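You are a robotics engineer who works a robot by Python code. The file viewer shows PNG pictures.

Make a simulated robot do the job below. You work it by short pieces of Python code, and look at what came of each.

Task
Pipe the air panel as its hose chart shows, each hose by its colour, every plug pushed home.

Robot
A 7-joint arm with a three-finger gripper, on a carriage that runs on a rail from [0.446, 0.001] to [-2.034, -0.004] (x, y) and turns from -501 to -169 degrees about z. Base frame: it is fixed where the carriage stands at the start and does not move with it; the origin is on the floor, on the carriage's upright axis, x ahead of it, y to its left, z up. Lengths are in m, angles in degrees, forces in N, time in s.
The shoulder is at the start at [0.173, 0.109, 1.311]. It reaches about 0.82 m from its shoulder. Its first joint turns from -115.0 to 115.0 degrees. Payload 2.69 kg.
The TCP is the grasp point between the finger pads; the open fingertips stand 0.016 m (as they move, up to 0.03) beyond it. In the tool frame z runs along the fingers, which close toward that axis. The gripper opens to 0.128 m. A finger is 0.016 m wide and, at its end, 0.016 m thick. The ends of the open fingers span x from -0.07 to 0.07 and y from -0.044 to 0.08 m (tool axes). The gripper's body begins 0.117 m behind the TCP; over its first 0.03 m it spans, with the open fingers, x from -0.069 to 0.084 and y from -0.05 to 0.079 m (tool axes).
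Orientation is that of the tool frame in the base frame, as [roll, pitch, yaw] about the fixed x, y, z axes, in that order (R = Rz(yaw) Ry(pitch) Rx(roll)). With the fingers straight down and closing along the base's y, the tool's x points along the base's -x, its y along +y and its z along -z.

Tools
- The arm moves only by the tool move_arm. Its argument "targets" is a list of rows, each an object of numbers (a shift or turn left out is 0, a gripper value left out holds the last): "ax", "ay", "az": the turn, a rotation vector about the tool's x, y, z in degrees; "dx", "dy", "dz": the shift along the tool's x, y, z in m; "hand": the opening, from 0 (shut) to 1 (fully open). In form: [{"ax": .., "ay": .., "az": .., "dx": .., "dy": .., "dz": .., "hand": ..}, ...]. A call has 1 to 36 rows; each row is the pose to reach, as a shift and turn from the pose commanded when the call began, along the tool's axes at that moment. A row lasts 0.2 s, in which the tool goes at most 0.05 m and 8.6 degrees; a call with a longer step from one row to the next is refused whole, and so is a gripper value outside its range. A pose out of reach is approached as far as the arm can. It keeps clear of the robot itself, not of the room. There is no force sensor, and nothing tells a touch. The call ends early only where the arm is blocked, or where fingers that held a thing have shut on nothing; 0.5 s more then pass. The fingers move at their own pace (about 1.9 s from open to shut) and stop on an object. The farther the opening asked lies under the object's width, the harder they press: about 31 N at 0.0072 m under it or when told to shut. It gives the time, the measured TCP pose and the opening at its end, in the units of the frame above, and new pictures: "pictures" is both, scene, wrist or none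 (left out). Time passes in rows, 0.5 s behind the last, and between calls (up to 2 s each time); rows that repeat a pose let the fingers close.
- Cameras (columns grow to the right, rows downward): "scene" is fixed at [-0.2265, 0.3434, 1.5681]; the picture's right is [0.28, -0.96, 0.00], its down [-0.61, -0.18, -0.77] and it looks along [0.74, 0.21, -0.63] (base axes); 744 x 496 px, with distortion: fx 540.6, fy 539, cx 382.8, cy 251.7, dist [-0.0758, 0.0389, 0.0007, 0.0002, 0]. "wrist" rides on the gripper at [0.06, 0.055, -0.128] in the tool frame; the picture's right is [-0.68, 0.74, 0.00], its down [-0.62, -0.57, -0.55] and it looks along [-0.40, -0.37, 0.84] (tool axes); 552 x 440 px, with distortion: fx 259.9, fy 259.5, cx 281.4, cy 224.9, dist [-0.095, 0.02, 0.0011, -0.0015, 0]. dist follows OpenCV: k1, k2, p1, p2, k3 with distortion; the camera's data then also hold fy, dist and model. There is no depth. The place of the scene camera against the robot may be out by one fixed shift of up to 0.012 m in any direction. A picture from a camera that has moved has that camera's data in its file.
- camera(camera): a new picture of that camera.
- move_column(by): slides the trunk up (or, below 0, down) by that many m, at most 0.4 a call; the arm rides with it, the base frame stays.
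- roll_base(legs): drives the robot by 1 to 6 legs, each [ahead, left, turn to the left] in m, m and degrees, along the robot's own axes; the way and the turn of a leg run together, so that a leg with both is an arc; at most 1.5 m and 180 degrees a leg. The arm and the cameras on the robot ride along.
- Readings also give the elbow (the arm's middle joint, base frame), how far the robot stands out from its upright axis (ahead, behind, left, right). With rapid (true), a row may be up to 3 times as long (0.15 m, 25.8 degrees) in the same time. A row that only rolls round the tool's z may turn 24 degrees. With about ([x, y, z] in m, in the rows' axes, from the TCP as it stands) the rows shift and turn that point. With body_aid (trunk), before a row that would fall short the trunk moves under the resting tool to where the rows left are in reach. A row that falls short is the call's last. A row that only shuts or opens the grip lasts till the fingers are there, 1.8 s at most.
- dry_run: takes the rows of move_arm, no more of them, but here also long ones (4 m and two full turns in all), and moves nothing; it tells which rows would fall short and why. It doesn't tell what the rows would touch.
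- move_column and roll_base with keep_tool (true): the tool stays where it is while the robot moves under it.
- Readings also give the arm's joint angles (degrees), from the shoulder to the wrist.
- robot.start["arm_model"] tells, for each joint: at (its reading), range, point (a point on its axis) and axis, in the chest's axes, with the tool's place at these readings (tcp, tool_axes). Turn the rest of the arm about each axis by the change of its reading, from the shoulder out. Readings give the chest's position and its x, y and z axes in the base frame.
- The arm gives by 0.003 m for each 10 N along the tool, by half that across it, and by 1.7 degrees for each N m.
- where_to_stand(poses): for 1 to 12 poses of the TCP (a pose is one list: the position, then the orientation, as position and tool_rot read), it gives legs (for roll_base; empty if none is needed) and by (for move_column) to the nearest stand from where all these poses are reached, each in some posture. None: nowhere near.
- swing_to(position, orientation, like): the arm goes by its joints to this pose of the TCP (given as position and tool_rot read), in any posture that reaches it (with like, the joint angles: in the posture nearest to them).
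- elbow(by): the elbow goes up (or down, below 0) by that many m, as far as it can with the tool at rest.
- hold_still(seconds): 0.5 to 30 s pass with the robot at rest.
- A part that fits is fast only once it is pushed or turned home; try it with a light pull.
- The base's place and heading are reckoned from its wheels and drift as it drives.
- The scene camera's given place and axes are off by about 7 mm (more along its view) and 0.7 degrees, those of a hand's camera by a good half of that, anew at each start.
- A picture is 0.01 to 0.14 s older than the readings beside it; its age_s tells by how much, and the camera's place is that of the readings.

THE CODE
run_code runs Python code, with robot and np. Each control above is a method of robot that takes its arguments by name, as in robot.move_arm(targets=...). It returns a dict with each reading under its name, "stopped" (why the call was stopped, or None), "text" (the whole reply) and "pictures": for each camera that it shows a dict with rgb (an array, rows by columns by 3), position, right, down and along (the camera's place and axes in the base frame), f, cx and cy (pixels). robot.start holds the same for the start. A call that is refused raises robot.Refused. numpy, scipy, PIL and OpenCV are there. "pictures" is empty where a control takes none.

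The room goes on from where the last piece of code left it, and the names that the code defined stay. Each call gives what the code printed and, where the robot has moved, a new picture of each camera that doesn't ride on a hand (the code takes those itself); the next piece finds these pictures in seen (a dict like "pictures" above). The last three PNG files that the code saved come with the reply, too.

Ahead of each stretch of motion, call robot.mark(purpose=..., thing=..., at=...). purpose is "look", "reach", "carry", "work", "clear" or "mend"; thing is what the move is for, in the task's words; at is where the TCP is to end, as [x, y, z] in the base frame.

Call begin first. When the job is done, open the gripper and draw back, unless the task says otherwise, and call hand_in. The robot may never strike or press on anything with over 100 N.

Request:
begin()

```text
The code runs in /workdir/runs/start0.
time_s: 0.0
position: [0.5475, 0.2135, 1.2598]
tool_rot: [179.9, 0.0, -180.0]
finger_gap: 0.1279
joint angles: [-44.2, 28.6, 25.8, 81.3, -25.3, 86.7, -9.7]
elbow: [0.3244, 0.1499, 1.5745]
trunk travel left (down, up): [-0.948, 0.042]
robot x, y, heading: [-0.0001, 0.0022, -0.1]
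stands out: [0.656, 2.244, 0.302, 0.218]
chest position: [0.0006, 0.0001, 1.3312]
chest axes: [[1.0, 0.0, 0.0], [0.0, 1.0, 0.0], [0.0, 0.0, 1.0]]
at 0 s; pictures: scene
```

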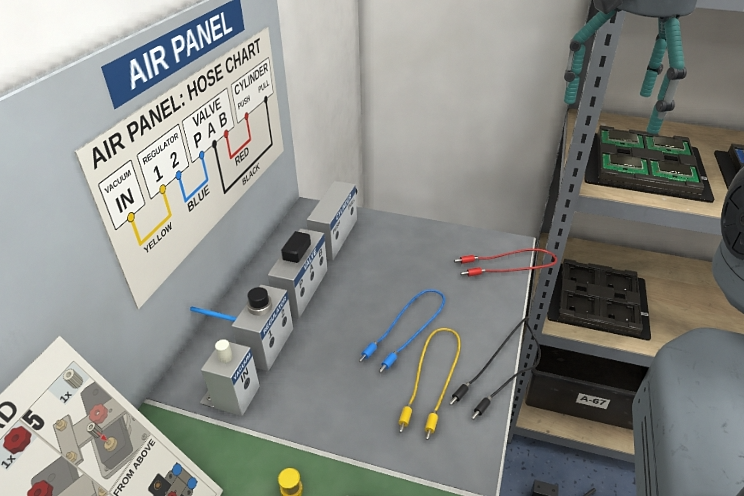

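```python
import cv2, json
from PIL import Image
s=robot.start
for k,v in s.items():
    if k!='pictures': print(k,':',v)
for k,v in s['pictures'].items():
    print(k,{a:b for a,b in v.items() if a!='rgb'})
w=robot.camera(camera='wrist')
print(w['text'])
print({a:b for a,b in w['pictures']['wrist'].items() if a!='rgb'})
Image.fromarray(w['pictures']['wrist']['rgb']).resize((1104,880),Image.LANCZOS).save('w0.png')
sc=s['pictures']['scene']['rgb']
Image.fromarray(sc[0:330,60:380]).resize((1280,1320),Image.LANCZOS).save('s0.png')
Image.fromarray(sc[160:470,170:590]).resize((1680,1240),Image.LANCZOS).save('s1.png')
```

```text
stopped : None
text : time_s: 0.0
position: [0.5475, 0.2135, 1.2598]
tool_rot: [179.9, 0.0, -180.0]
finger_gap: 0.1279
joint angles: [-44.2, 28.6, 25.8, 81.3, -25.3, 86.7, -9.7]
elbow: [0.3244, 0.1499, 1.5745]
trunk travel left (down, up): [-0.948, 0.042]
robot x, y, heading: [-0.0001, 0.0022, -0.1]
stands out: [0.656, 2.244, 0.302, 0.218]
chest position: [0.0006, 0.0001, 1.3312]
chest axes: [[1.0, 0.0, 0.0], [0.0, 1.0, 0.0], [0.0, 0.0, 1.0]]
time_s : 0.0
position : [0.5475, 0.2135, 1.2598]
tool_rot : [179.9, 0.0, -180.0]
finger_gap : 0.1279
joint angles : [-44.2, 28.6, 25.8, 81.3, -25.3, 86.7, -9.7]
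elbow : [0.3244, 0.1499, 1.5745]
trunk travel left (down, up) : [-0.948, 0.042]
robot x, y, heading : [-0.0001, 0.0022, -0.1]
stands out : [0.656, 2.244, 0.302, 0.218]
chest position : [0.0006, 0.0001, 1.3312]
chest axes : [[1.0, 0.0, 0.0], [0.0, 1.0, 0.0], [0.0, 0.0, 1.0]]
arm_model : {'at': [-44.18, 28.65, 25.79, 81.28, -25.27, 86.67, -9.73], 'range': [[-112.0, 112.0], [-135.0, 135.0], [-18.0, 155.0], [2.0, 147.0], [-164.0, 164.0], [-164.0, 164.0], [-172.0, 172.0]], 'point': [[0.06, 0.0, -0.1], [0.1726, 0.1094, -0.02], [0.1726, 0.1094, 0.0], [0.3234, 0.1514, 0.2433], [0.4021, 0.1732, 0.255], [0.548, 0.2138, 0.2085], [0.5481, 0.2138, 0.1385]], 'axis': [[0.0, 0.0, -1.0], [0.0, 0.0, -1.0], [-0.2679, 0.9635, 0.0], [-0.2679, 0.9635, 0.0], [0.921, 0.2561, -0.2936], [0.1463, 0.8535, -0.5002], [0.0001, 0.0, -1.0]], 'slides': [False, False, False, False, False, False, False], 'tcp': [0.5481, 0.2138, -0.0715], 'tool_axes': [[-1.0, 0.0, -0.0001], [0.0, 1.0, 0.0], [0.0001, 0.0, -1.0]]}
scene {'position': array([-0.2265,  0.3434,  1.5681]), 'right': array([ 0.2778, -0.9606,  0.    ]), 'down': array([-0.6086, -0.176 , -0.7737]), 'along': array([ 0.7433,  0.215 , -0.6335]), 'f': 540.6, 'cx': 382.8, 'cy': 251.7, 'fy': 539.0, 'dist': array([-0.0758,  0.0389,  0.0007,  0.0002,  0.    ]), 'model': 'radial', 'age_s': 0.05}
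wrist {'position': array([0.488 , 0.2684, 1.3873]), 'right': array([0.6763, 0.7367, 0.0008]), 'down': array([ 0.6156, -0.5657,  0.5486]), 'along': array([ 0.4046, -0.3706, -0.8361]), 'f': 259.9, 'cx': 281.4, 'cy': 224.9, 'fy': 259.5, 'dist': array([-0.095 ,  0.02  ,  0.0011, -0.0015,  0.    ]), 'model': 'radial', 'age_s': 0.031}
taken
{'position': array([0.488 , 0.2684, 1.3873]), 'right': array([0.6763, 0.7367, 0.0008]), 'down': array([ 0.6156, -0.5657,  0.5486]), 'along': array([ 0.4046, -0.3706, -0.8361]), 'f': 259.9, 'cx': 281.4, 'cy': 224.9, 'fy': 259.5, 'dist': array([-0.095 ,  0.02  ,  0.0011, -0.0015,  0.    ]), 'model': 'radial', 'age_s': 0.031}
at 0 s; pictures: w0.png, s0.png, s1.png
```

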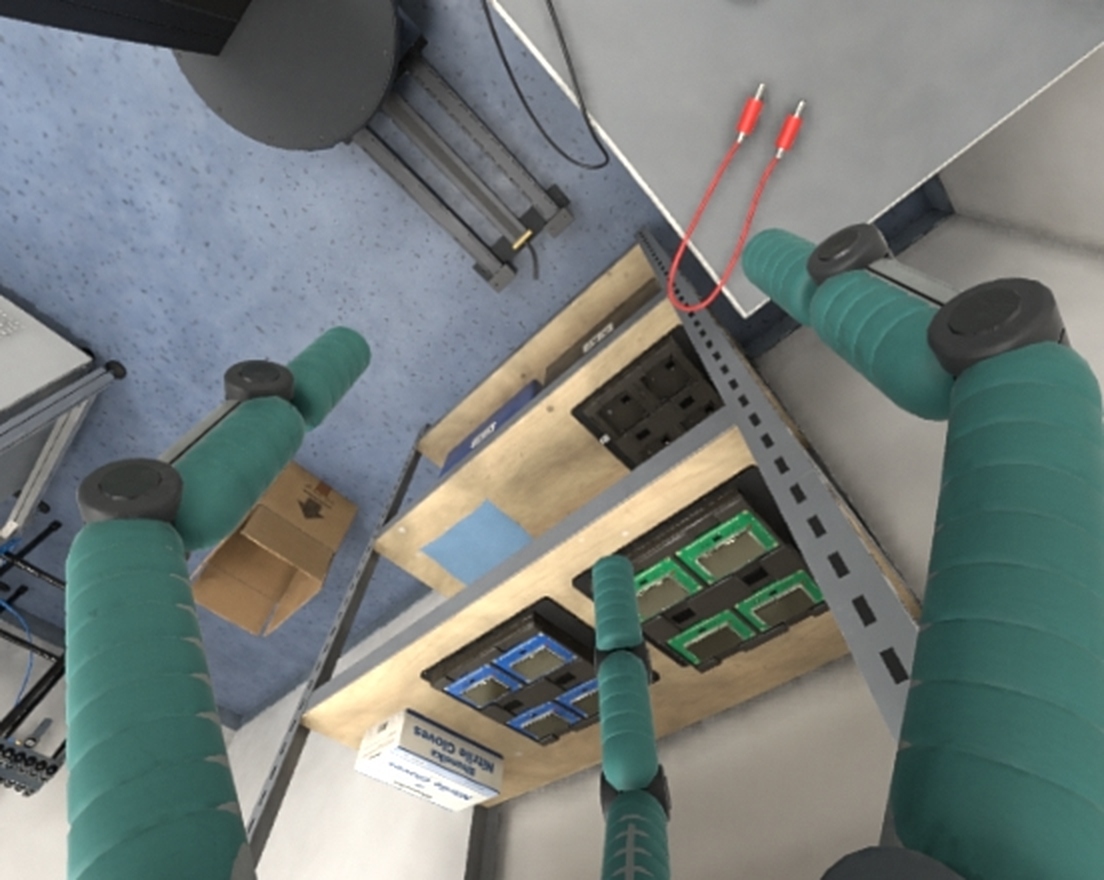

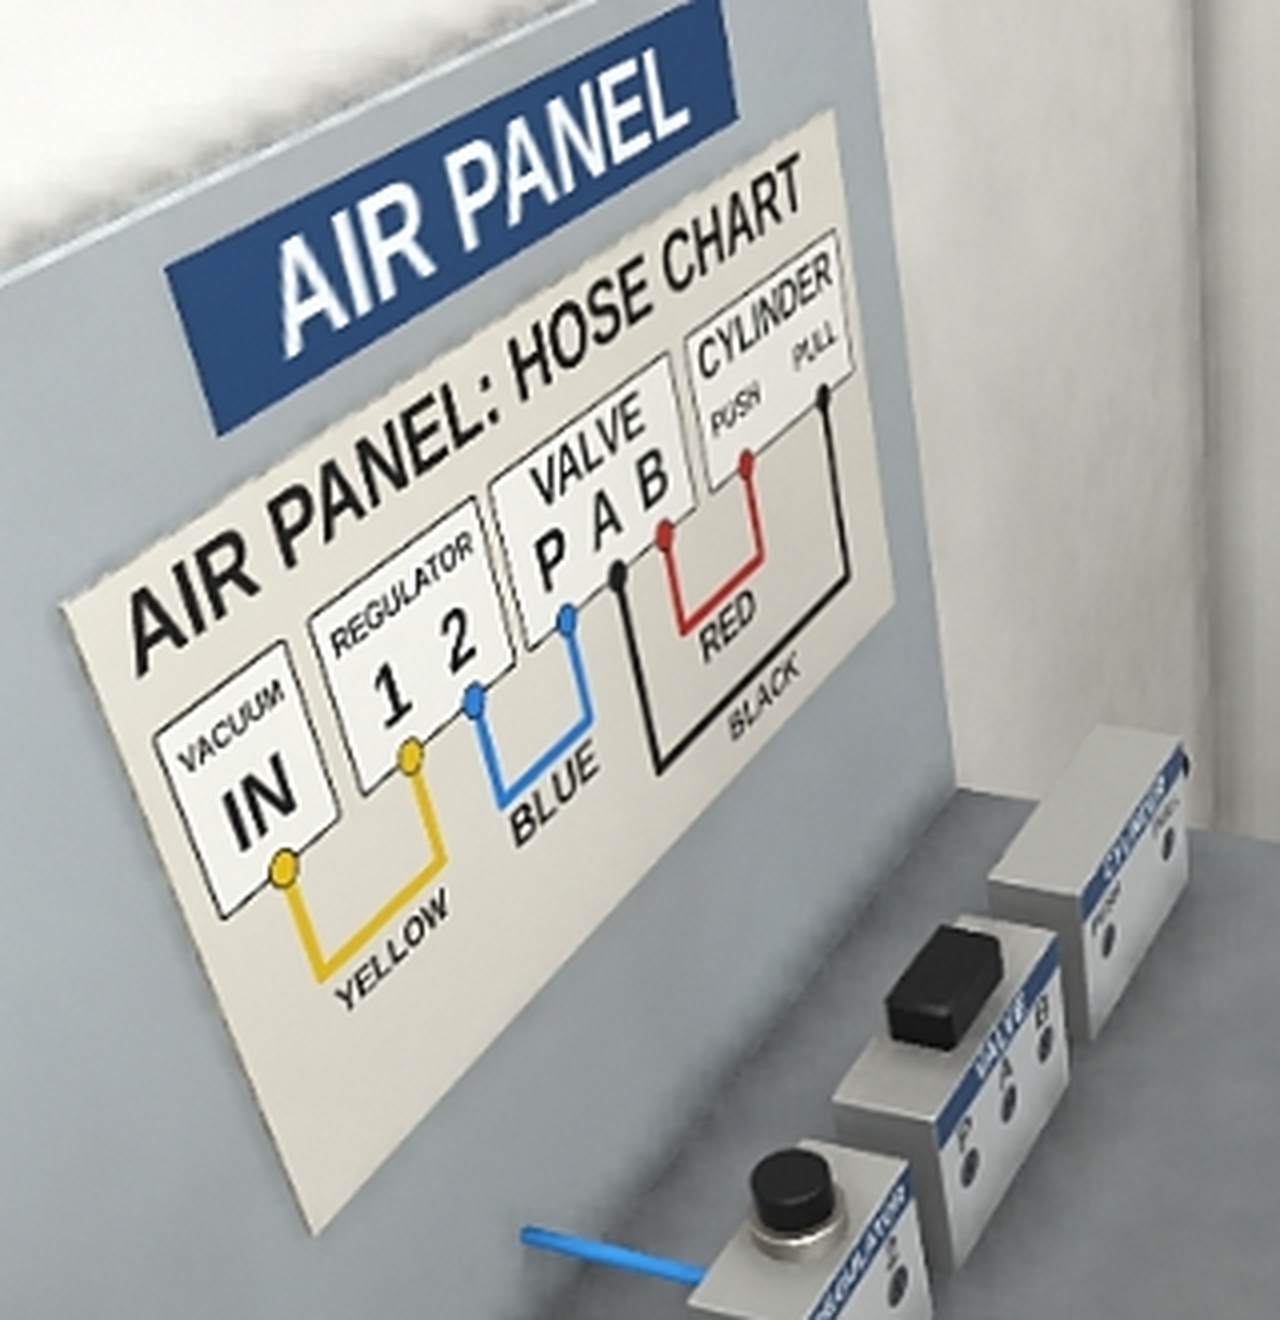

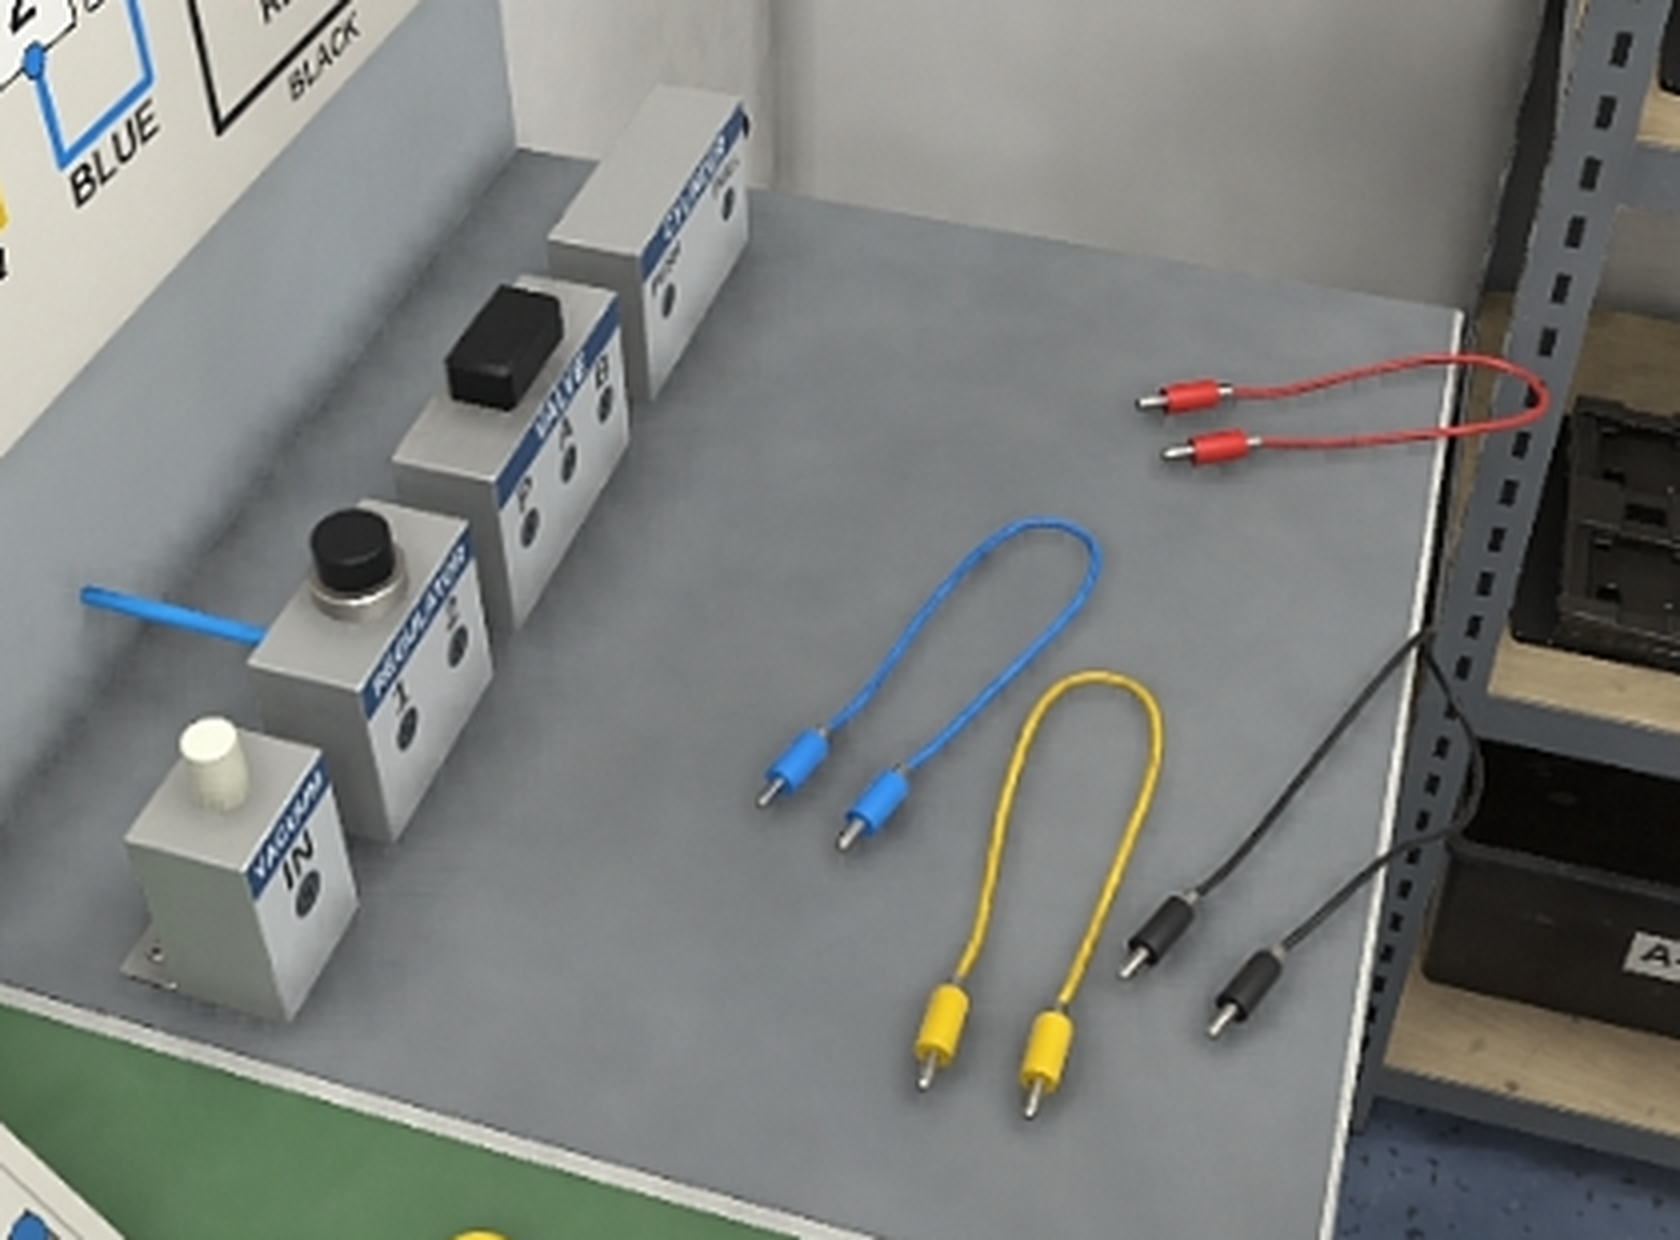

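```python
from scipy.spatial.transform import Rotation as Rot
from scipy.optimize import least_squares
np.set_printoptions(precision=4,suppress=True,linewidth=150)
def K(c): return np.array([[c['f'],0,c['cx']],[0,c['fy'],c['cy']],[0,0,1.]])
def Rc(c): return np.array([c['right'],c['down'],c['along']]).T
def ray(c,uv):
    p=cv2.undistortPointsIter(np.array([[uv]],float),K(c),np.array(c['dist'],float),None,None,(3,100,1e-9))[0,0]
    d=Rc(c)@np.array([p[0],p[1],1.]); return np.array(c['position'],float),d/np.linalg.norm(d)
def proj(c,P):
    P=np.atleast_2d(np.array(P,float)); q=(P-c['position'])@Rc(c)
    return cv2.projectPoints(q,np.zeros(3),np.zeros(3),K(c),np.array(c['dist'],float))[0][:,0]
def onz(c,uv,z):
    o,d=ray(c,uv); return o+d*(z-o[2])/d[2]
def tri(*obs):
    A=np.zeros((3,3));b=np.zeros(3);rs=[ray(c,uv) for c,uv in obs]
    for o,d in rs:
        M=np.eye(3)-np.outer(d,d);A+=M;b+=M@o
    p=np.linalg.solve(A,b)
    return p,[round(float(np.linalg.norm(np.cross(p-o,d))),4) for o,d in rs]
def crop(c,x0,y0,x1,y1,name,k=None,marks=None,step=None):
    im=c['rgb'] if isinstance(c,dict) else c
    x0=max(0,int(x0));y0=max(0,int(y0));x1=min(im.shape[1],int(x1));y1=min(im.shape[0],int(y1))
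    if k is None: k=max(1,int(1100/max(x1-x0,y1-y0)))
    o=cv2.resize(np.ascontiguousarray(im[y0:y1,x0:x1]),None,fx=k,fy=k,interpolation=cv2.INTER_CUBIC)
    if step is None: step=10 if (x1-x0)<=150 else (20 if (x1-x0)<=300 else 50)
    for x in range((x0//step+1)*step,x1,step):
        X=int((x-x0+.5)*k); cv2.line(o,(X,0),(X,10),(255,0,255),1); cv2.putText(o,str(x),(X-14,24),0,.45,(255,0,255),1)
        for y in range((y0//step+1)*step,y1,step):
            cv2.circle(o,(X,int((y-y0+.5)*k)),1,(255,0,255),-1)
    for y in range((y0//step+1)*step,y1,step):
        Y=int((y-y0+.5)*k); cv2.line(o,(0,Y),(10,Y),(255,0,255),1); cv2.putText(o,str(y),(12,Y+4),0,.45,(255,0,255),1)
    if marks is not None:
        for u,v in marks:
            cv2.drawMarker(o,(int((u-x0+.5)*k),int((v-y0+.5)*k)),(0,255,0),cv2.MARKER_CROSS,10,1)
    Image.fromarray(o).save(name)
S0=s['pictures']['scene'];W0=w['pictures']['wrist']
crop(S0,440,225,570,295,'a.png')
crop(W0,320,30,420,170,'b.png')
crop(S0,350,330,500,450,'c.png')
```

```text
at 0 s; pictures: a.png, b.png, c.png
```

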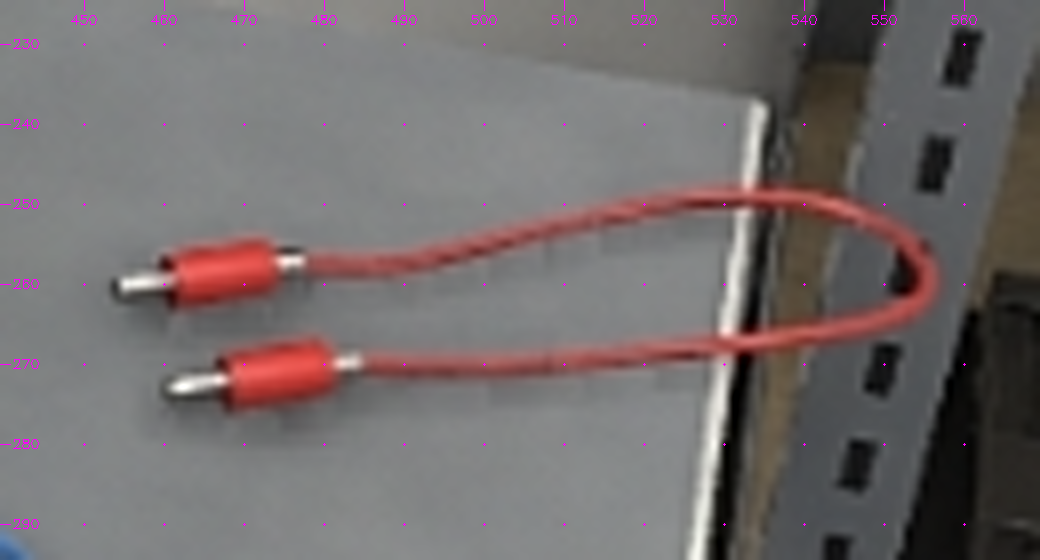

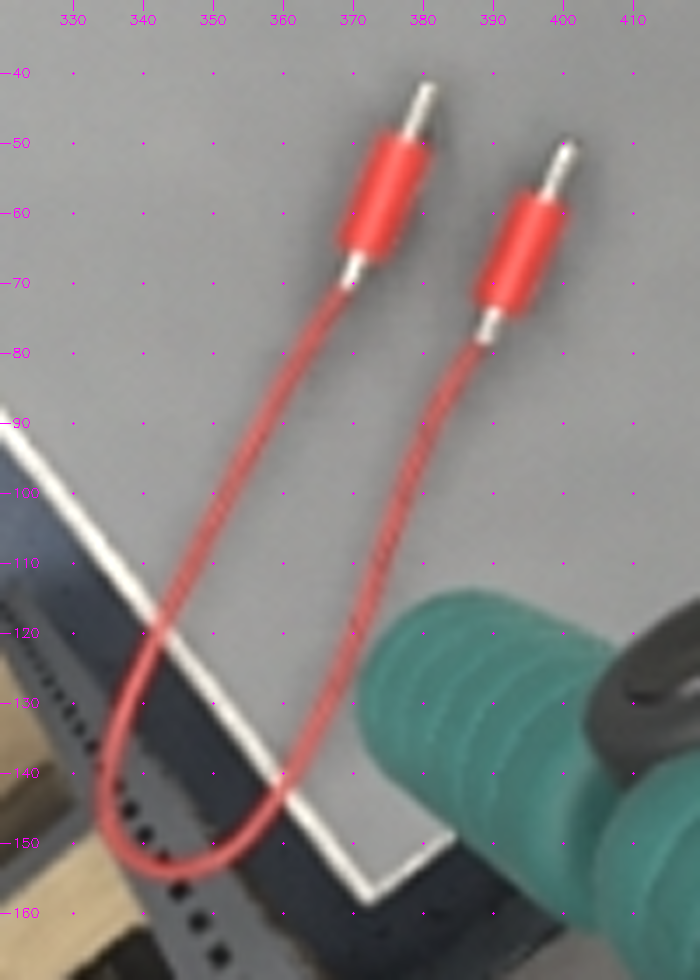

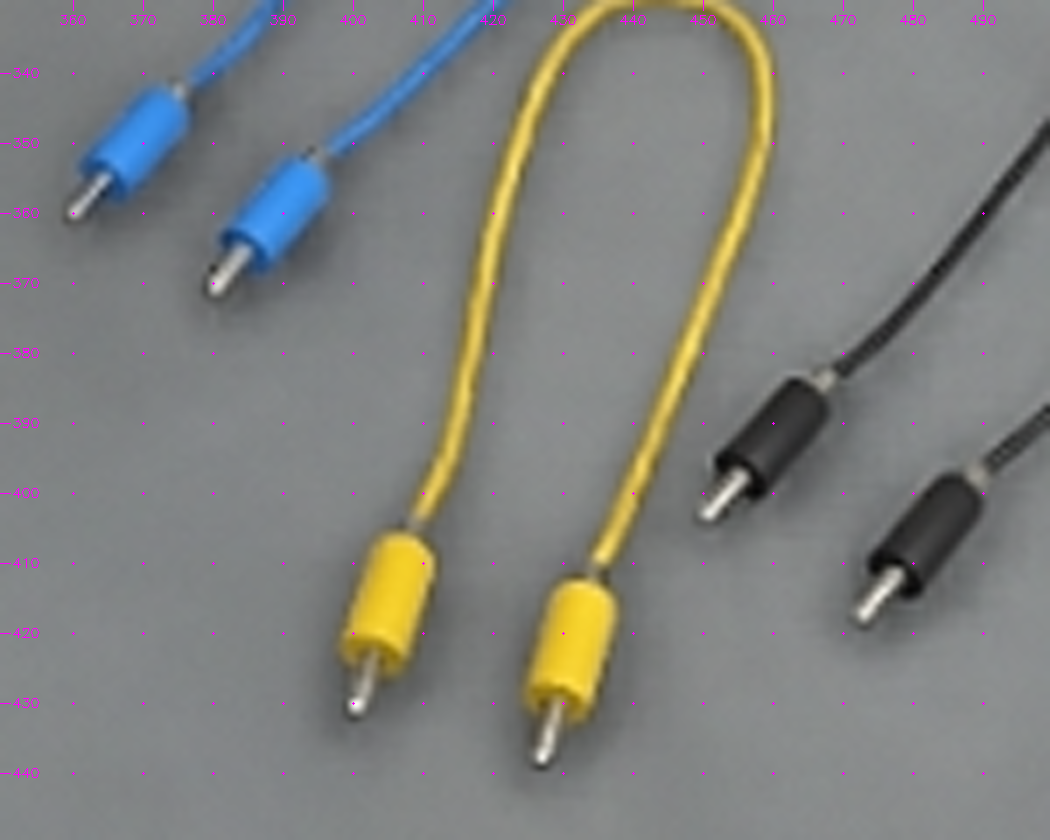

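```python
for n,a,b in [('far tip',(453.6,260.4),(401,49.8)),('far c',(467.2,258.7),(394,65.6)),('far back',(477.5,257.2),(388.5,78.5)),('near tip',(459.8,273.2),(381,41.3)),('near c',(474.2,271.3),(374.5,57.6)),('near back',(484.8,269.9),(369,70.7)),('corner',(535.3,237),(372,158.8))]:
    print(n,tri((S0,a),(W0,b)))
crop(S0,190,290,300,420,'a.png')
crop(S0,260,175,370,325,'b.png')
```

```text
far tip (array([0.6125, 0.4379, 0.8645]), [0.0006, 0.0006])
far c (array([0.6254, 0.4135, 0.865 ]), [0.0019, 0.0019])
far back (array([0.6374, 0.3944, 0.864 ]), [0.0022, 0.0022])
near tip (array([0.579 , 0.4188, 0.8627]), [0.0001, 0.0001])
near c (array([0.5921, 0.3939, 0.8637]), [0.0018, 0.0018])
near back (array([0.6035, 0.3746, 0.8626]), [0.002, 0.002])
corner (array([0.751 , 0.2857, 0.8555]), [0.0037, 0.0037])
at 0 s; pictures: a.png, b.png
```

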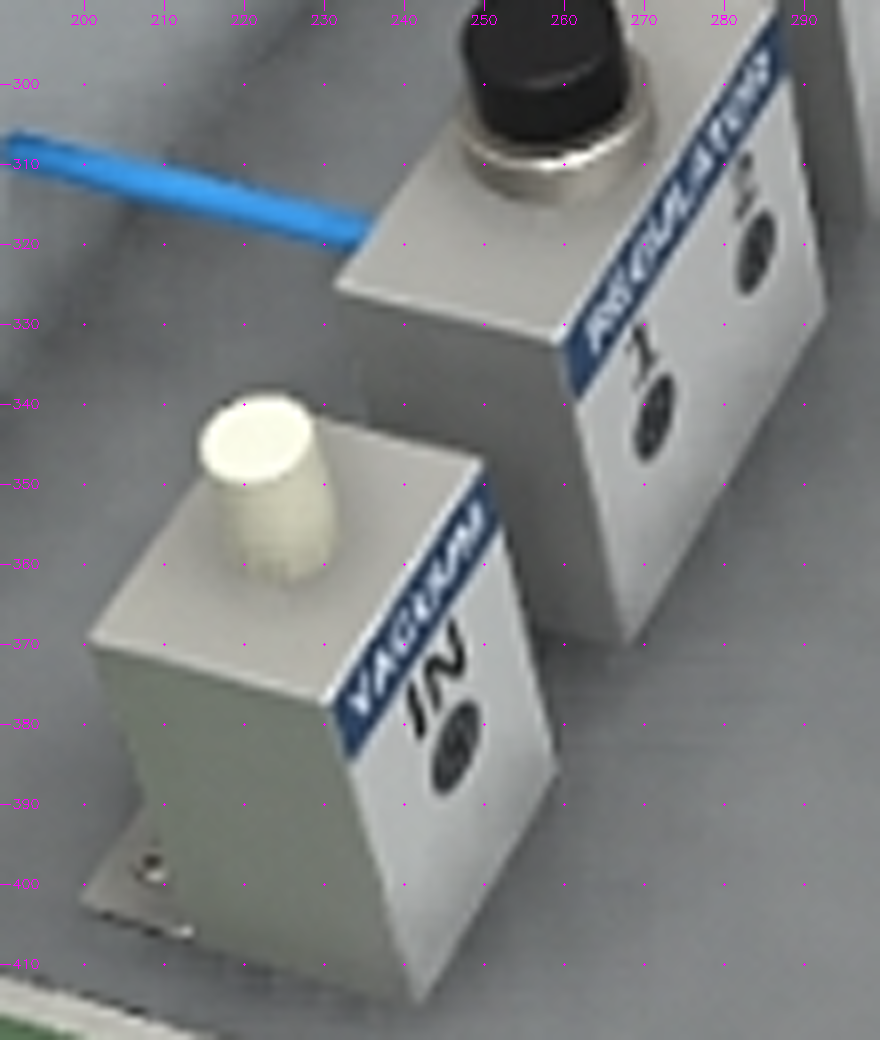

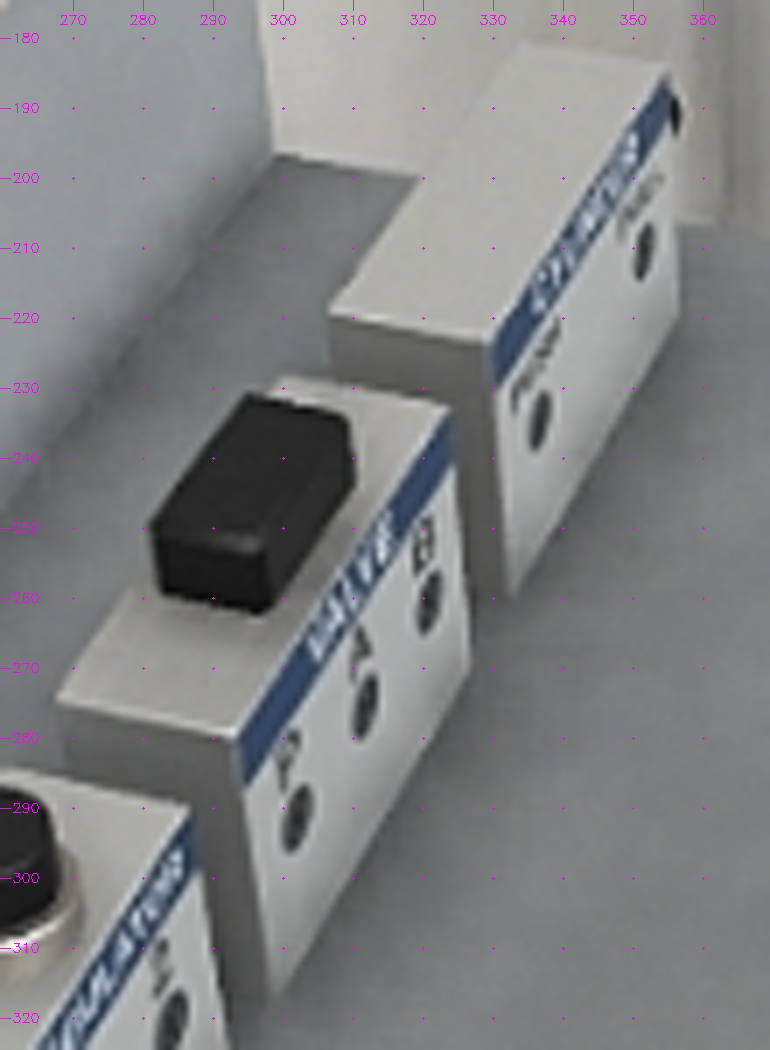

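```python
zt=0.856
B=[(242,415),(259,385.7),(268,370.5),(292.6,328),(298.5,318),(327,271),(333,260),(357,219)]
Bp=np.array([onz(S0,b,zt) for b in B]);print(Bp)
pf=np.polyfit(Bp[:,0],Bp[:,1],1);print(pf,np.degrees(pf[0]))
def onface(c,uv,pf):
    o,d=ray(c,uv); t=(pf[0]*o[0]+pf[1]-o[1])/(d[1]-pf[0]*d[0]); return o+t*d
portuv=dict(IN=(246.3,382.8),R1=(271.2,341.7),R2=(283.8,321.2),P=(301.9,291.4),A=(311.6,275.5),B=(321,260.6),PUSH=(336.7,234.7),PULL=(351.6,210.5))
for k,v in portuv.items(): print(k,onface(S0,v,pf))
for v in [(230.3,377),(250,347),(259,332.5),(286.3,289.5),(293,280),(323.5,232.7),(329.3,223.5),(355,183.7)]: print('top',onface(S0,v,pf))
pl=dict(b1=((359.7,360.5),(375.8,342)),b2=((379.8,371.3),(395.8,351.2)),y1=((400.2,431.3),(409.2,403.8)),y2=((426.7,438.5),(435,410.6)),k1=((450.2,403.6),(468.2,383.2)),k2=((472.2,418.3),(490,396.7)),r1=((453.6,260.4),(477.5,257.2)),r2=((459.8,273.2),(484.8,269.9)))
for k,(a,b) in pl.items():
    A=onz(S0,a,zt+.008);Bk=onz(S0,b,zt+.008);d=A-Bk
    print(k,A,Bk,np.linalg.norm(d),np.degrees(np.arctan2(d[1],d[0])))
for n,v in dict(backfar=(298.5,196.5),backnear=(143,400),frontnear=(500,495),blueloop=(432,290),yellowloop=(446,329),blackedge1=(525,319),blackedge2=(517,375)).items(): print(n,onz(S0,v,zt))
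yb=onz(S0,(298.5,196.5),zt)[1]
print(onface(S0,(0,97),[0,yb]),onface(S0,(205,0),[0,yb]))
print(np.linalg.norm(onz(S0,(426.3,421),zt+.008)-onz(S0,(436.3,423),zt+.008)))
crop(S0,550,0,744,150,'a.png')
```

```text
[[0.1693 0.6822 0.856 ]
 [0.2268 0.6814 0.856 ]
 [0.259  0.6807 0.856 ]
 [0.3582 0.6795 0.856 ]
 [0.3839 0.679  0.856 ]
 [0.5196 0.675  0.856 ]
 [0.555  0.6753 0.856 ]
 [0.7047 0.6731 0.856 ]]
[-0.0181  0.6854] -1.0351339282074328
IN [0.1987 0.6819 0.8991]
R1 [0.2844 0.6803 0.8998]
R2 [0.3325 0.6794 0.8997]
P [0.4086 0.6781 0.9003]
A [0.4531 0.6773 0.9005]
B [0.4989 0.6764 0.8997]
PUSH [0.5831 0.6749 0.9007]
PULL [0.6725 0.6733 0.9009]
top [0.1687 0.6824 0.9504]
top [0.2278 0.6813 0.9495]
top [0.2575 0.6808 0.9504]
top [0.3566 0.679  0.9518]
top [0.383  0.6785 0.9502]
top [0.5211 0.676  0.9509]
top [0.5509 0.6755 0.9515]
top [0.6994 0.6728 0.9526]
b1 [0.3155 0.5399 0.864 ] [0.3616 0.526  0.864 ] 0.04814389619780222 163.12529370921195
b2 [0.3033 0.5017 0.864 ] [0.3514 0.4878 0.864 ] 0.0500356641851636 163.85494764005665
y1 [0.2055 0.4418 0.864 ] [0.2558 0.4407 0.864 ] 0.050308183930542275 178.81570308533804
y2 [0.2045 0.4017 0.864 ] [0.2546 0.4    0.864 ] 0.050110331019929184 178.11871414422896
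k1 [0.2734 0.3802 0.864 ] [0.3192 0.3598 0.864 ] 0.050142764681162376 156.04298525374062
k2 [0.2565 0.3434 0.864 ] [0.3028 0.3228 0.864 ] 0.05065583112408714 156.06298756220215
r1 [0.6126 0.4374 0.864 ] [0.6362 0.3923 0.864 ] 0.05081606851257383 117.59419943600922
r2 [0.5775 0.4186 0.864 ] [0.601  0.3726 0.864 ] 0.051672317187075385 117.07169784251185
backfar [0.7534 0.8361 0.856 ]
backnear [0.1482 0.8457 0.856 ]
frontnear [0.152  0.2876 0.856 ]
blueloop [0.5237 0.4623 0.856 ]
yellowloop [0.4317 0.4172 0.856 ]
blackedge1 [0.4951 0.2837 0.856 ]
blackedge2 [0.3634 0.2856 0.856 ]
[0.1393 0.8361 1.3633] [0.5182 0.8361 1.3592]
0.015108996621961523
at 0 s; pictures: a.png
```

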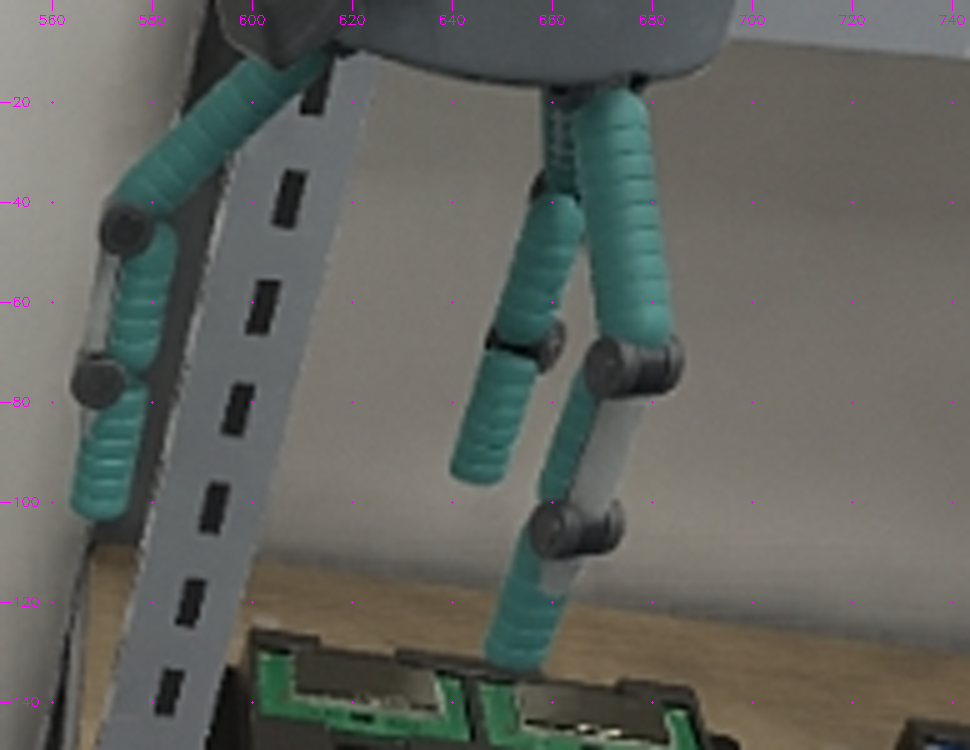

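```python
def Rtool(psi,th):
    p,t=np.radians([psi,th]);a=np.array([np.cos(p),np.sin(p),0]);ez=np.array([0,0,1.])
    z=np.sin(t)*a-np.cos(t)*ez;y=np.cos(t)*a+np.sin(t)*ez
    return np.array([np.cross(y,z),y,z]).T
def rpy(R): return Rot.from_matrix(R).as_euler('xyz',degrees=True)
def Rof(r): return Rot.from_euler('xyz',r,degrees=True).as_matrix()
PIN=np.array([0,-.0092,.022])
ports0={k:onface(S0,v,pf) for k,v in portuv.items()}
plugs0={}
for k,(a,b) in pl.items():
    A=onz(S0,a,zt+.008);Bk=onz(S0,b,zt+.008);d=A-Bk
    plugs0[k]=(A-d/np.linalg.norm(d)*.036,np.degrees(np.arctan2(d[1],d[0])))
poses={}
for k,(p,psi) in plugs0.items():
    R=Rtool(psi,60);poses[k]=(p-R@PIN,R)
for k,p in ports0.items():
    R=Rtool(89,60);poses[k]=(p-[0,.022,0]-R@PIN,R)
def P6(pr): return [float(x) for x in list(pr[0])+list(rpy(pr[1]))]
print(robot.where_to_stand(poses=[P6(poses[k]) for k in ['b1','y1','y2','k1','k2','r1','r2','IN','R2','B','PUSH','PULL']]))
AM=s['arm_model']
def fk(q,chest):
    T=np.eye(4);pts=[]
    for i in range(7):
        ax=np.array(AM['axis'][i]);ax=ax/np.linalg.norm(ax);p=np.array(AM['point'][i])
        pts.append(T[:3,:3]@p+T[:3,3]+chest)
        Ri=Rot.from_rotvec(ax*np.radians(q[i]-AM['at'][i])).as_matrix()
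        Ti=np.eye(4);Ti[:3,:3]=Ri;Ti[:3,3]=p-Ri@p;T=T@Ti
    return T[:3,:3]@np.array(AM['tcp'])+T[:3,3]+chest,T[:3,:3]@np.array(AM['tool_axes']).T,np.array(pts)
lo,hi=np.array(AM['range']).T
def ik(p,R,chest,q0):
    def f(q):
        a,b,_=fk(q,chest)
        return np.r_[(a-p)*1000,Rot.from_matrix(b@R.T).as_rotvec()*300,(q-q0)*.01]
    r=least_squares(f,np.clip(q0,lo+.1,hi-.1),bounds=(lo,hi))
    return r.x,np.linalg.norm(r.fun[:6])
for ch in ([0.2,0,1.33],[0.25,0,1.28],[0.3,0,1.33]):
    print(ch)
    for k in ['b1','y2','k2','r1','IN','P','PULL']:
        q,e=ik(*poses[k],np.array(ch),np.array(AM['at']))
        pts=fk(q,np.array(ch))[2]
        print(k,q.round(0),round(e,1),'elbow',pts[3].round(2),'wrist',pts[5].round(2))
print('post',tri((S0,(557,232)),(W0,(358,197))))
for uv in [(610,10),(590,100),(560,230),(520,400)]:
    o,d=ray(S0,uv);print([ (o+d*(x-o[0])/d[0]).round(3) for x in (.74,.77,.8)])
for uv in [(446,332),(395,240),(358,180)]:
    o,d=ray(W0,uv);print([ (o+d*(x-o[0])/d[0]).round(3) for x in (.74,.77,.8)])
```

```text
{'stopped': None, 'text': 'legs: [[0.2231, 0.0004, 0.0]]\nby: -0.1', 'legs': [[0.2231, 0.0004, 0.0]], 'by': -0.1, 'pictures': {}}
[0.2, 0, 1.33]
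b1 [-62.  11. 109.  41.  30.  89. -87.] 0.0 elbow [0.5  0.34 1.21] wrist [0.6  0.45 1.02]
y2 [ -86.   39.   98.   79.   27.   73. -108.] 0.0 elbow [0.46 0.36 1.25] wrist [0.5  0.39 1.02]
k2 [ -90.   76.   97.   93.   26.   61. -115.] 0.0 elbow [0.53 0.23 1.26] wrist [0.52 0.22 1.02]
r1 [-50.  42. 104.  53.  37.  82. -91.] 0.0 elbow [0.63 0.16 1.22] wrist [0.75 0.18 1.02]
IN [-26. -96.  96.  64.  56. -52.  88.] 0.0 elbow [0.25 0.31 1.27] wrist [0.19 0.4  1.06]
P [-105.   52.   90.   93.  125.   74. -113.] 0.0 elbow [0.39 0.38 1.29] wrist [0.4  0.4  1.06]
PULL [-78.  45. 108.  30.  77.  54. -53.] 0.0 elbow [0.51 0.3  1.21] wrist [0.67 0.39 1.06]
[0.25, 0, 1.28]
b1 [-78.  28.  93.  69.  35.  81. -95.] 0.0 elbow [0.53 0.37 1.23] wrist [0.6  0.45 1.02]
y2 [ -99.   51.   88.   94.   31.   70. -110.] 0.0 elbow [0.48 0.37 1.26] wrist [0.5  0.39 1.02]
k2 [-104.   88.   88.  107.   32.   58. -118.] 0.0 elbow [0.55 0.23 1.26] wrist [0.52 0.22 1.02]
r1 [-67.  62.  91.  75.  39.  78. -98.] 0.0 elbow [0.66 0.17 1.24] wrist [0.75 0.18 1.02]
IN [-35. -93.  85.  76.  63. -54.  89.] 0.0 elbow [0.26 0.32 1.27] wrist [0.19 0.4  1.06]
P [-107.   46.   80.  109.  131.   81. -118.] 0.0 elbow [0.41 0.4  1.29] wrist [0.4  0.4  1.06]
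PULL [-99.  67.  94.  50.  82.  55. -62.] 0.0 elbow [0.53 0.31 1.23] wrist [0.67 0.39 1.06]
[0.3, 0, 1.33]
b1 [-85.  31. 102.  63.  41.  78. -96.] 0.0 elbow [0.54 0.38 1.24] wrist [0.6  0.45 1.02]
y2 [-107.   54.   98.   86.   38.   68. -112.] 0.0 elbow [0.48 0.37 1.26] wrist [0.5  0.39 1.02]
k2 [-112.   92.   98.  101.   39.   55. -122.] 0.0 elbow [0.56 0.24 1.25] wrist [0.52 0.22 1.02]
r1 [ -74.   69.   99.   72.   42.   75. -103.] 0.0 elbow [0.68 0.17 1.25] wrist [0.75 0.18 1.02]
IN [-52. -81.  95.  69.  68. -57.  90.] 0.0 elbow [0.26 0.33 1.27] wrist [0.19 0.4  1.06]
P [-107.   37.   90.  104.  137.   87. -120.] 0.0 elbow [0.41 0.42 1.29] wrist [0.4  0.4  1.06]
PULL [-105.   70.  101.   49.   90.   54.  -70.] 0.0 elbow [0.55 0.31 1.24] wrist [0.67 0.39 1.06]
post (array([0.8279, 0.222 , 0.8231]), [0.01, 0.01])
[array([0.74 , 0.244, 1.333]), array([0.77 , 0.241, 1.326]), array([0.8  , 0.238, 1.319])]
[array([0.74 , 0.241, 1.18 ]), array([0.77 , 0.238, 1.168]), array([0.8  , 0.235, 1.156])]
[array([0.74 , 0.236, 0.891]), array([0.77 , 0.233, 0.87 ]), array([0.8  , 0.23 , 0.849])]
[array([0.74 , 0.224, 0.298]), array([0.77 , 0.22 , 0.258]), array([0.8  , 0.216, 0.219])]
[array([0.74 , 0.241, 1.254]), array([0.77 , 0.238, 1.238]), array([0.8  , 0.234, 1.222])]
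[array([0.74 , 0.243, 1.115]), array([0.77 , 0.24 , 1.082]), array([0.8  , 0.237, 1.05 ])]
[array([0.74 , 0.242, 0.916]), array([0.77 , 0.239, 0.86 ]), array([0.8  , 0.236, 0.804])]
at 0 s; pictures: scene
```

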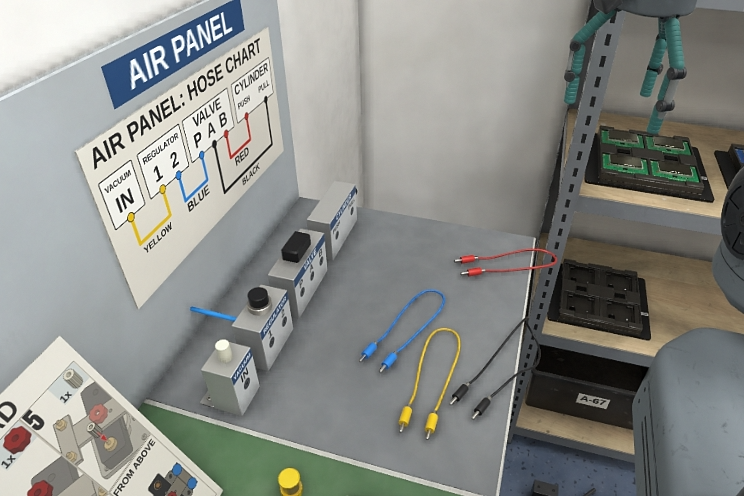

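```python
crop(S0,540,100,744,260,'a.png')
crop(W0,270,180,460,370,'b.png')
```

```text
at 0 s; pictures: a.png, b.png
```

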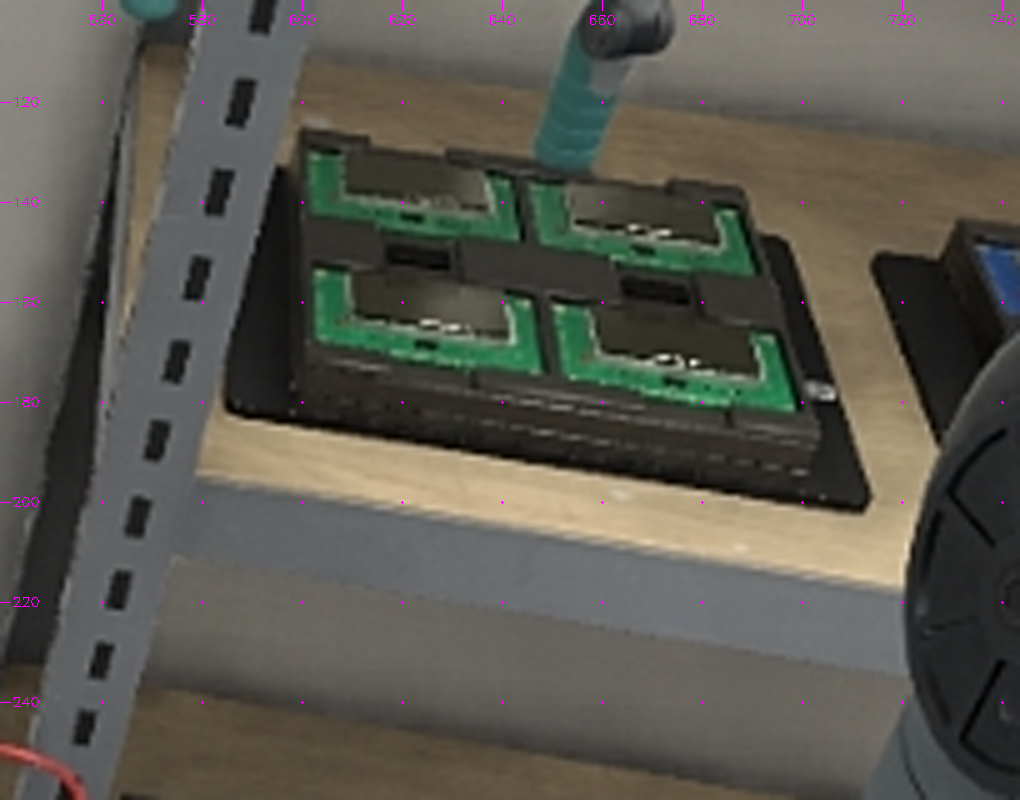

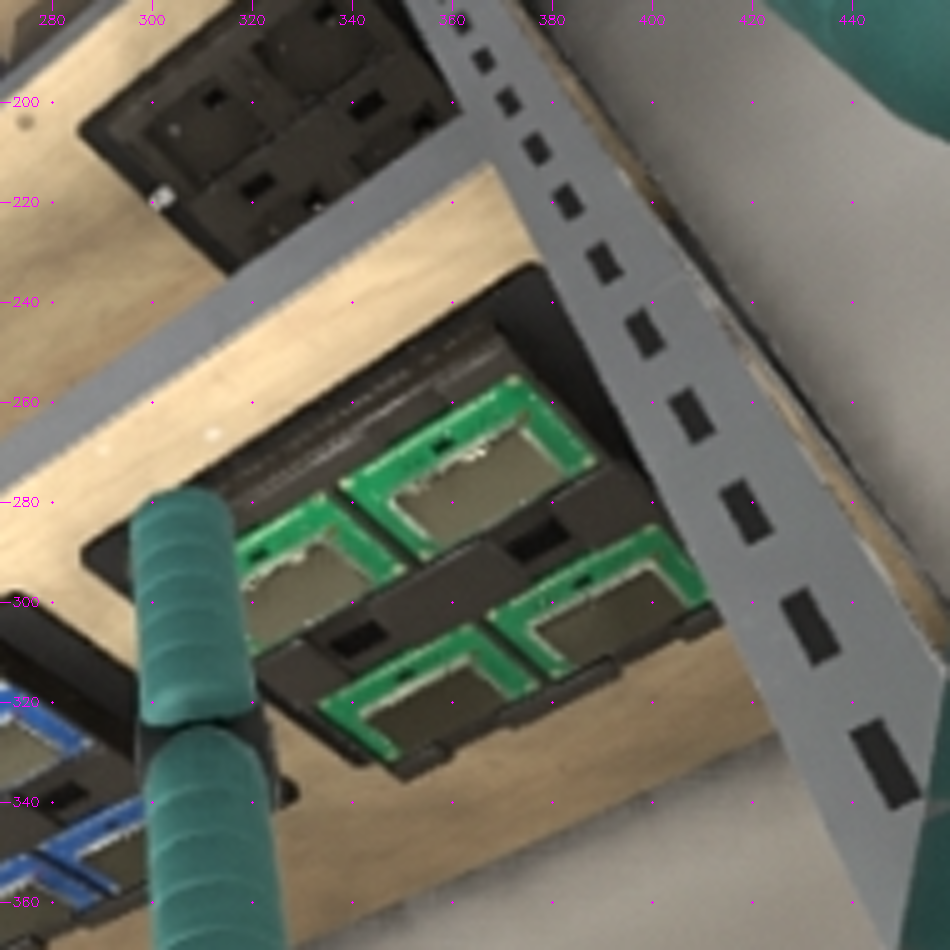

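```python
shelf={'junc':((579,194),(367.5,211.5)),'m1':((584.3,181.5),(377,232)),'m2':((713,201.5),(285.5,290.5)),'h1':((623,151),(377.3,287.5)),'h2':((670.5,157.5),(341.3,307.3)),'c1':((624.5,168.4),(357.8,268.5)),'c2':((674.3,175.8),(321.4,290.5)),'c3':((621.8,143),(386,295.8)),'c4':((668.4,149.4),(350.8,314.4)),'d1':((663.5,198.7),(312,266.4)),'d2':((687.4,209),(290,269.5))}
for k,(a,b) in shelf.items(): print(k,tri((S0,a),(W0,b)))
R0=Rof(s['tool_rot']);p0=np.array(s['position'])
print(R0.T@(W0['position']-p0),R0.T@Rc(W0))
tips=[p0+R0@np.array([.072*np.cos(a),.072*np.sin(a),z]) for a in np.radians([90,210,330]) for z in (.016,0,-.016)]
crop(W0,0,0,552,440,'a.png',k=2,marks=proj(W0,tips))
crop(S0,550,0,744,150,'b.png',marks=proj(S0,tips))
crop(W0,110,140,210,240,'c.png')
```

```text
junc (array([0.7853, 0.217 , 0.9577]), [0.0048, 0.0048])
m1 (array([0.8414, 0.2055, 0.9567]), [0.0045, 0.0045])
m2 (array([ 0.8575, -0.0616,  0.9418]), [0.007, 0.007])
h1 (array([0.9604, 0.1265, 0.98  ]), [0.0066, 0.0066])
h2 (array([0.9711, 0.0207, 0.9728]), [0.0074, 0.0074])
c1 (array([0.8779, 0.1272, 0.9809]), [0.0055, 0.0055])
c2 (array([0.8879, 0.0225, 0.9732]), [0.0067, 0.0067])
c3 (array([0.9997, 0.1271, 0.9804]), [0.0068, 0.0068])
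c4 (array([1.0147, 0.0202, 0.9706]), [0.0082, 0.0082])
d1 (array([0.8344, 0.0412, 0.9458]), [0.0056, 0.0056])
d2 (array([ 0.8086, -0.0032,  0.9448]), [0.0059, 0.0059])
[ 0.0595  0.0551 -0.1274] [[-0.6763 -0.6156 -0.4046]
 [ 0.7367 -0.5647 -0.3721]
 [ 0.0005 -0.5496  0.8355]]
at 0 s; pictures: a.png, b.png, c.png
```

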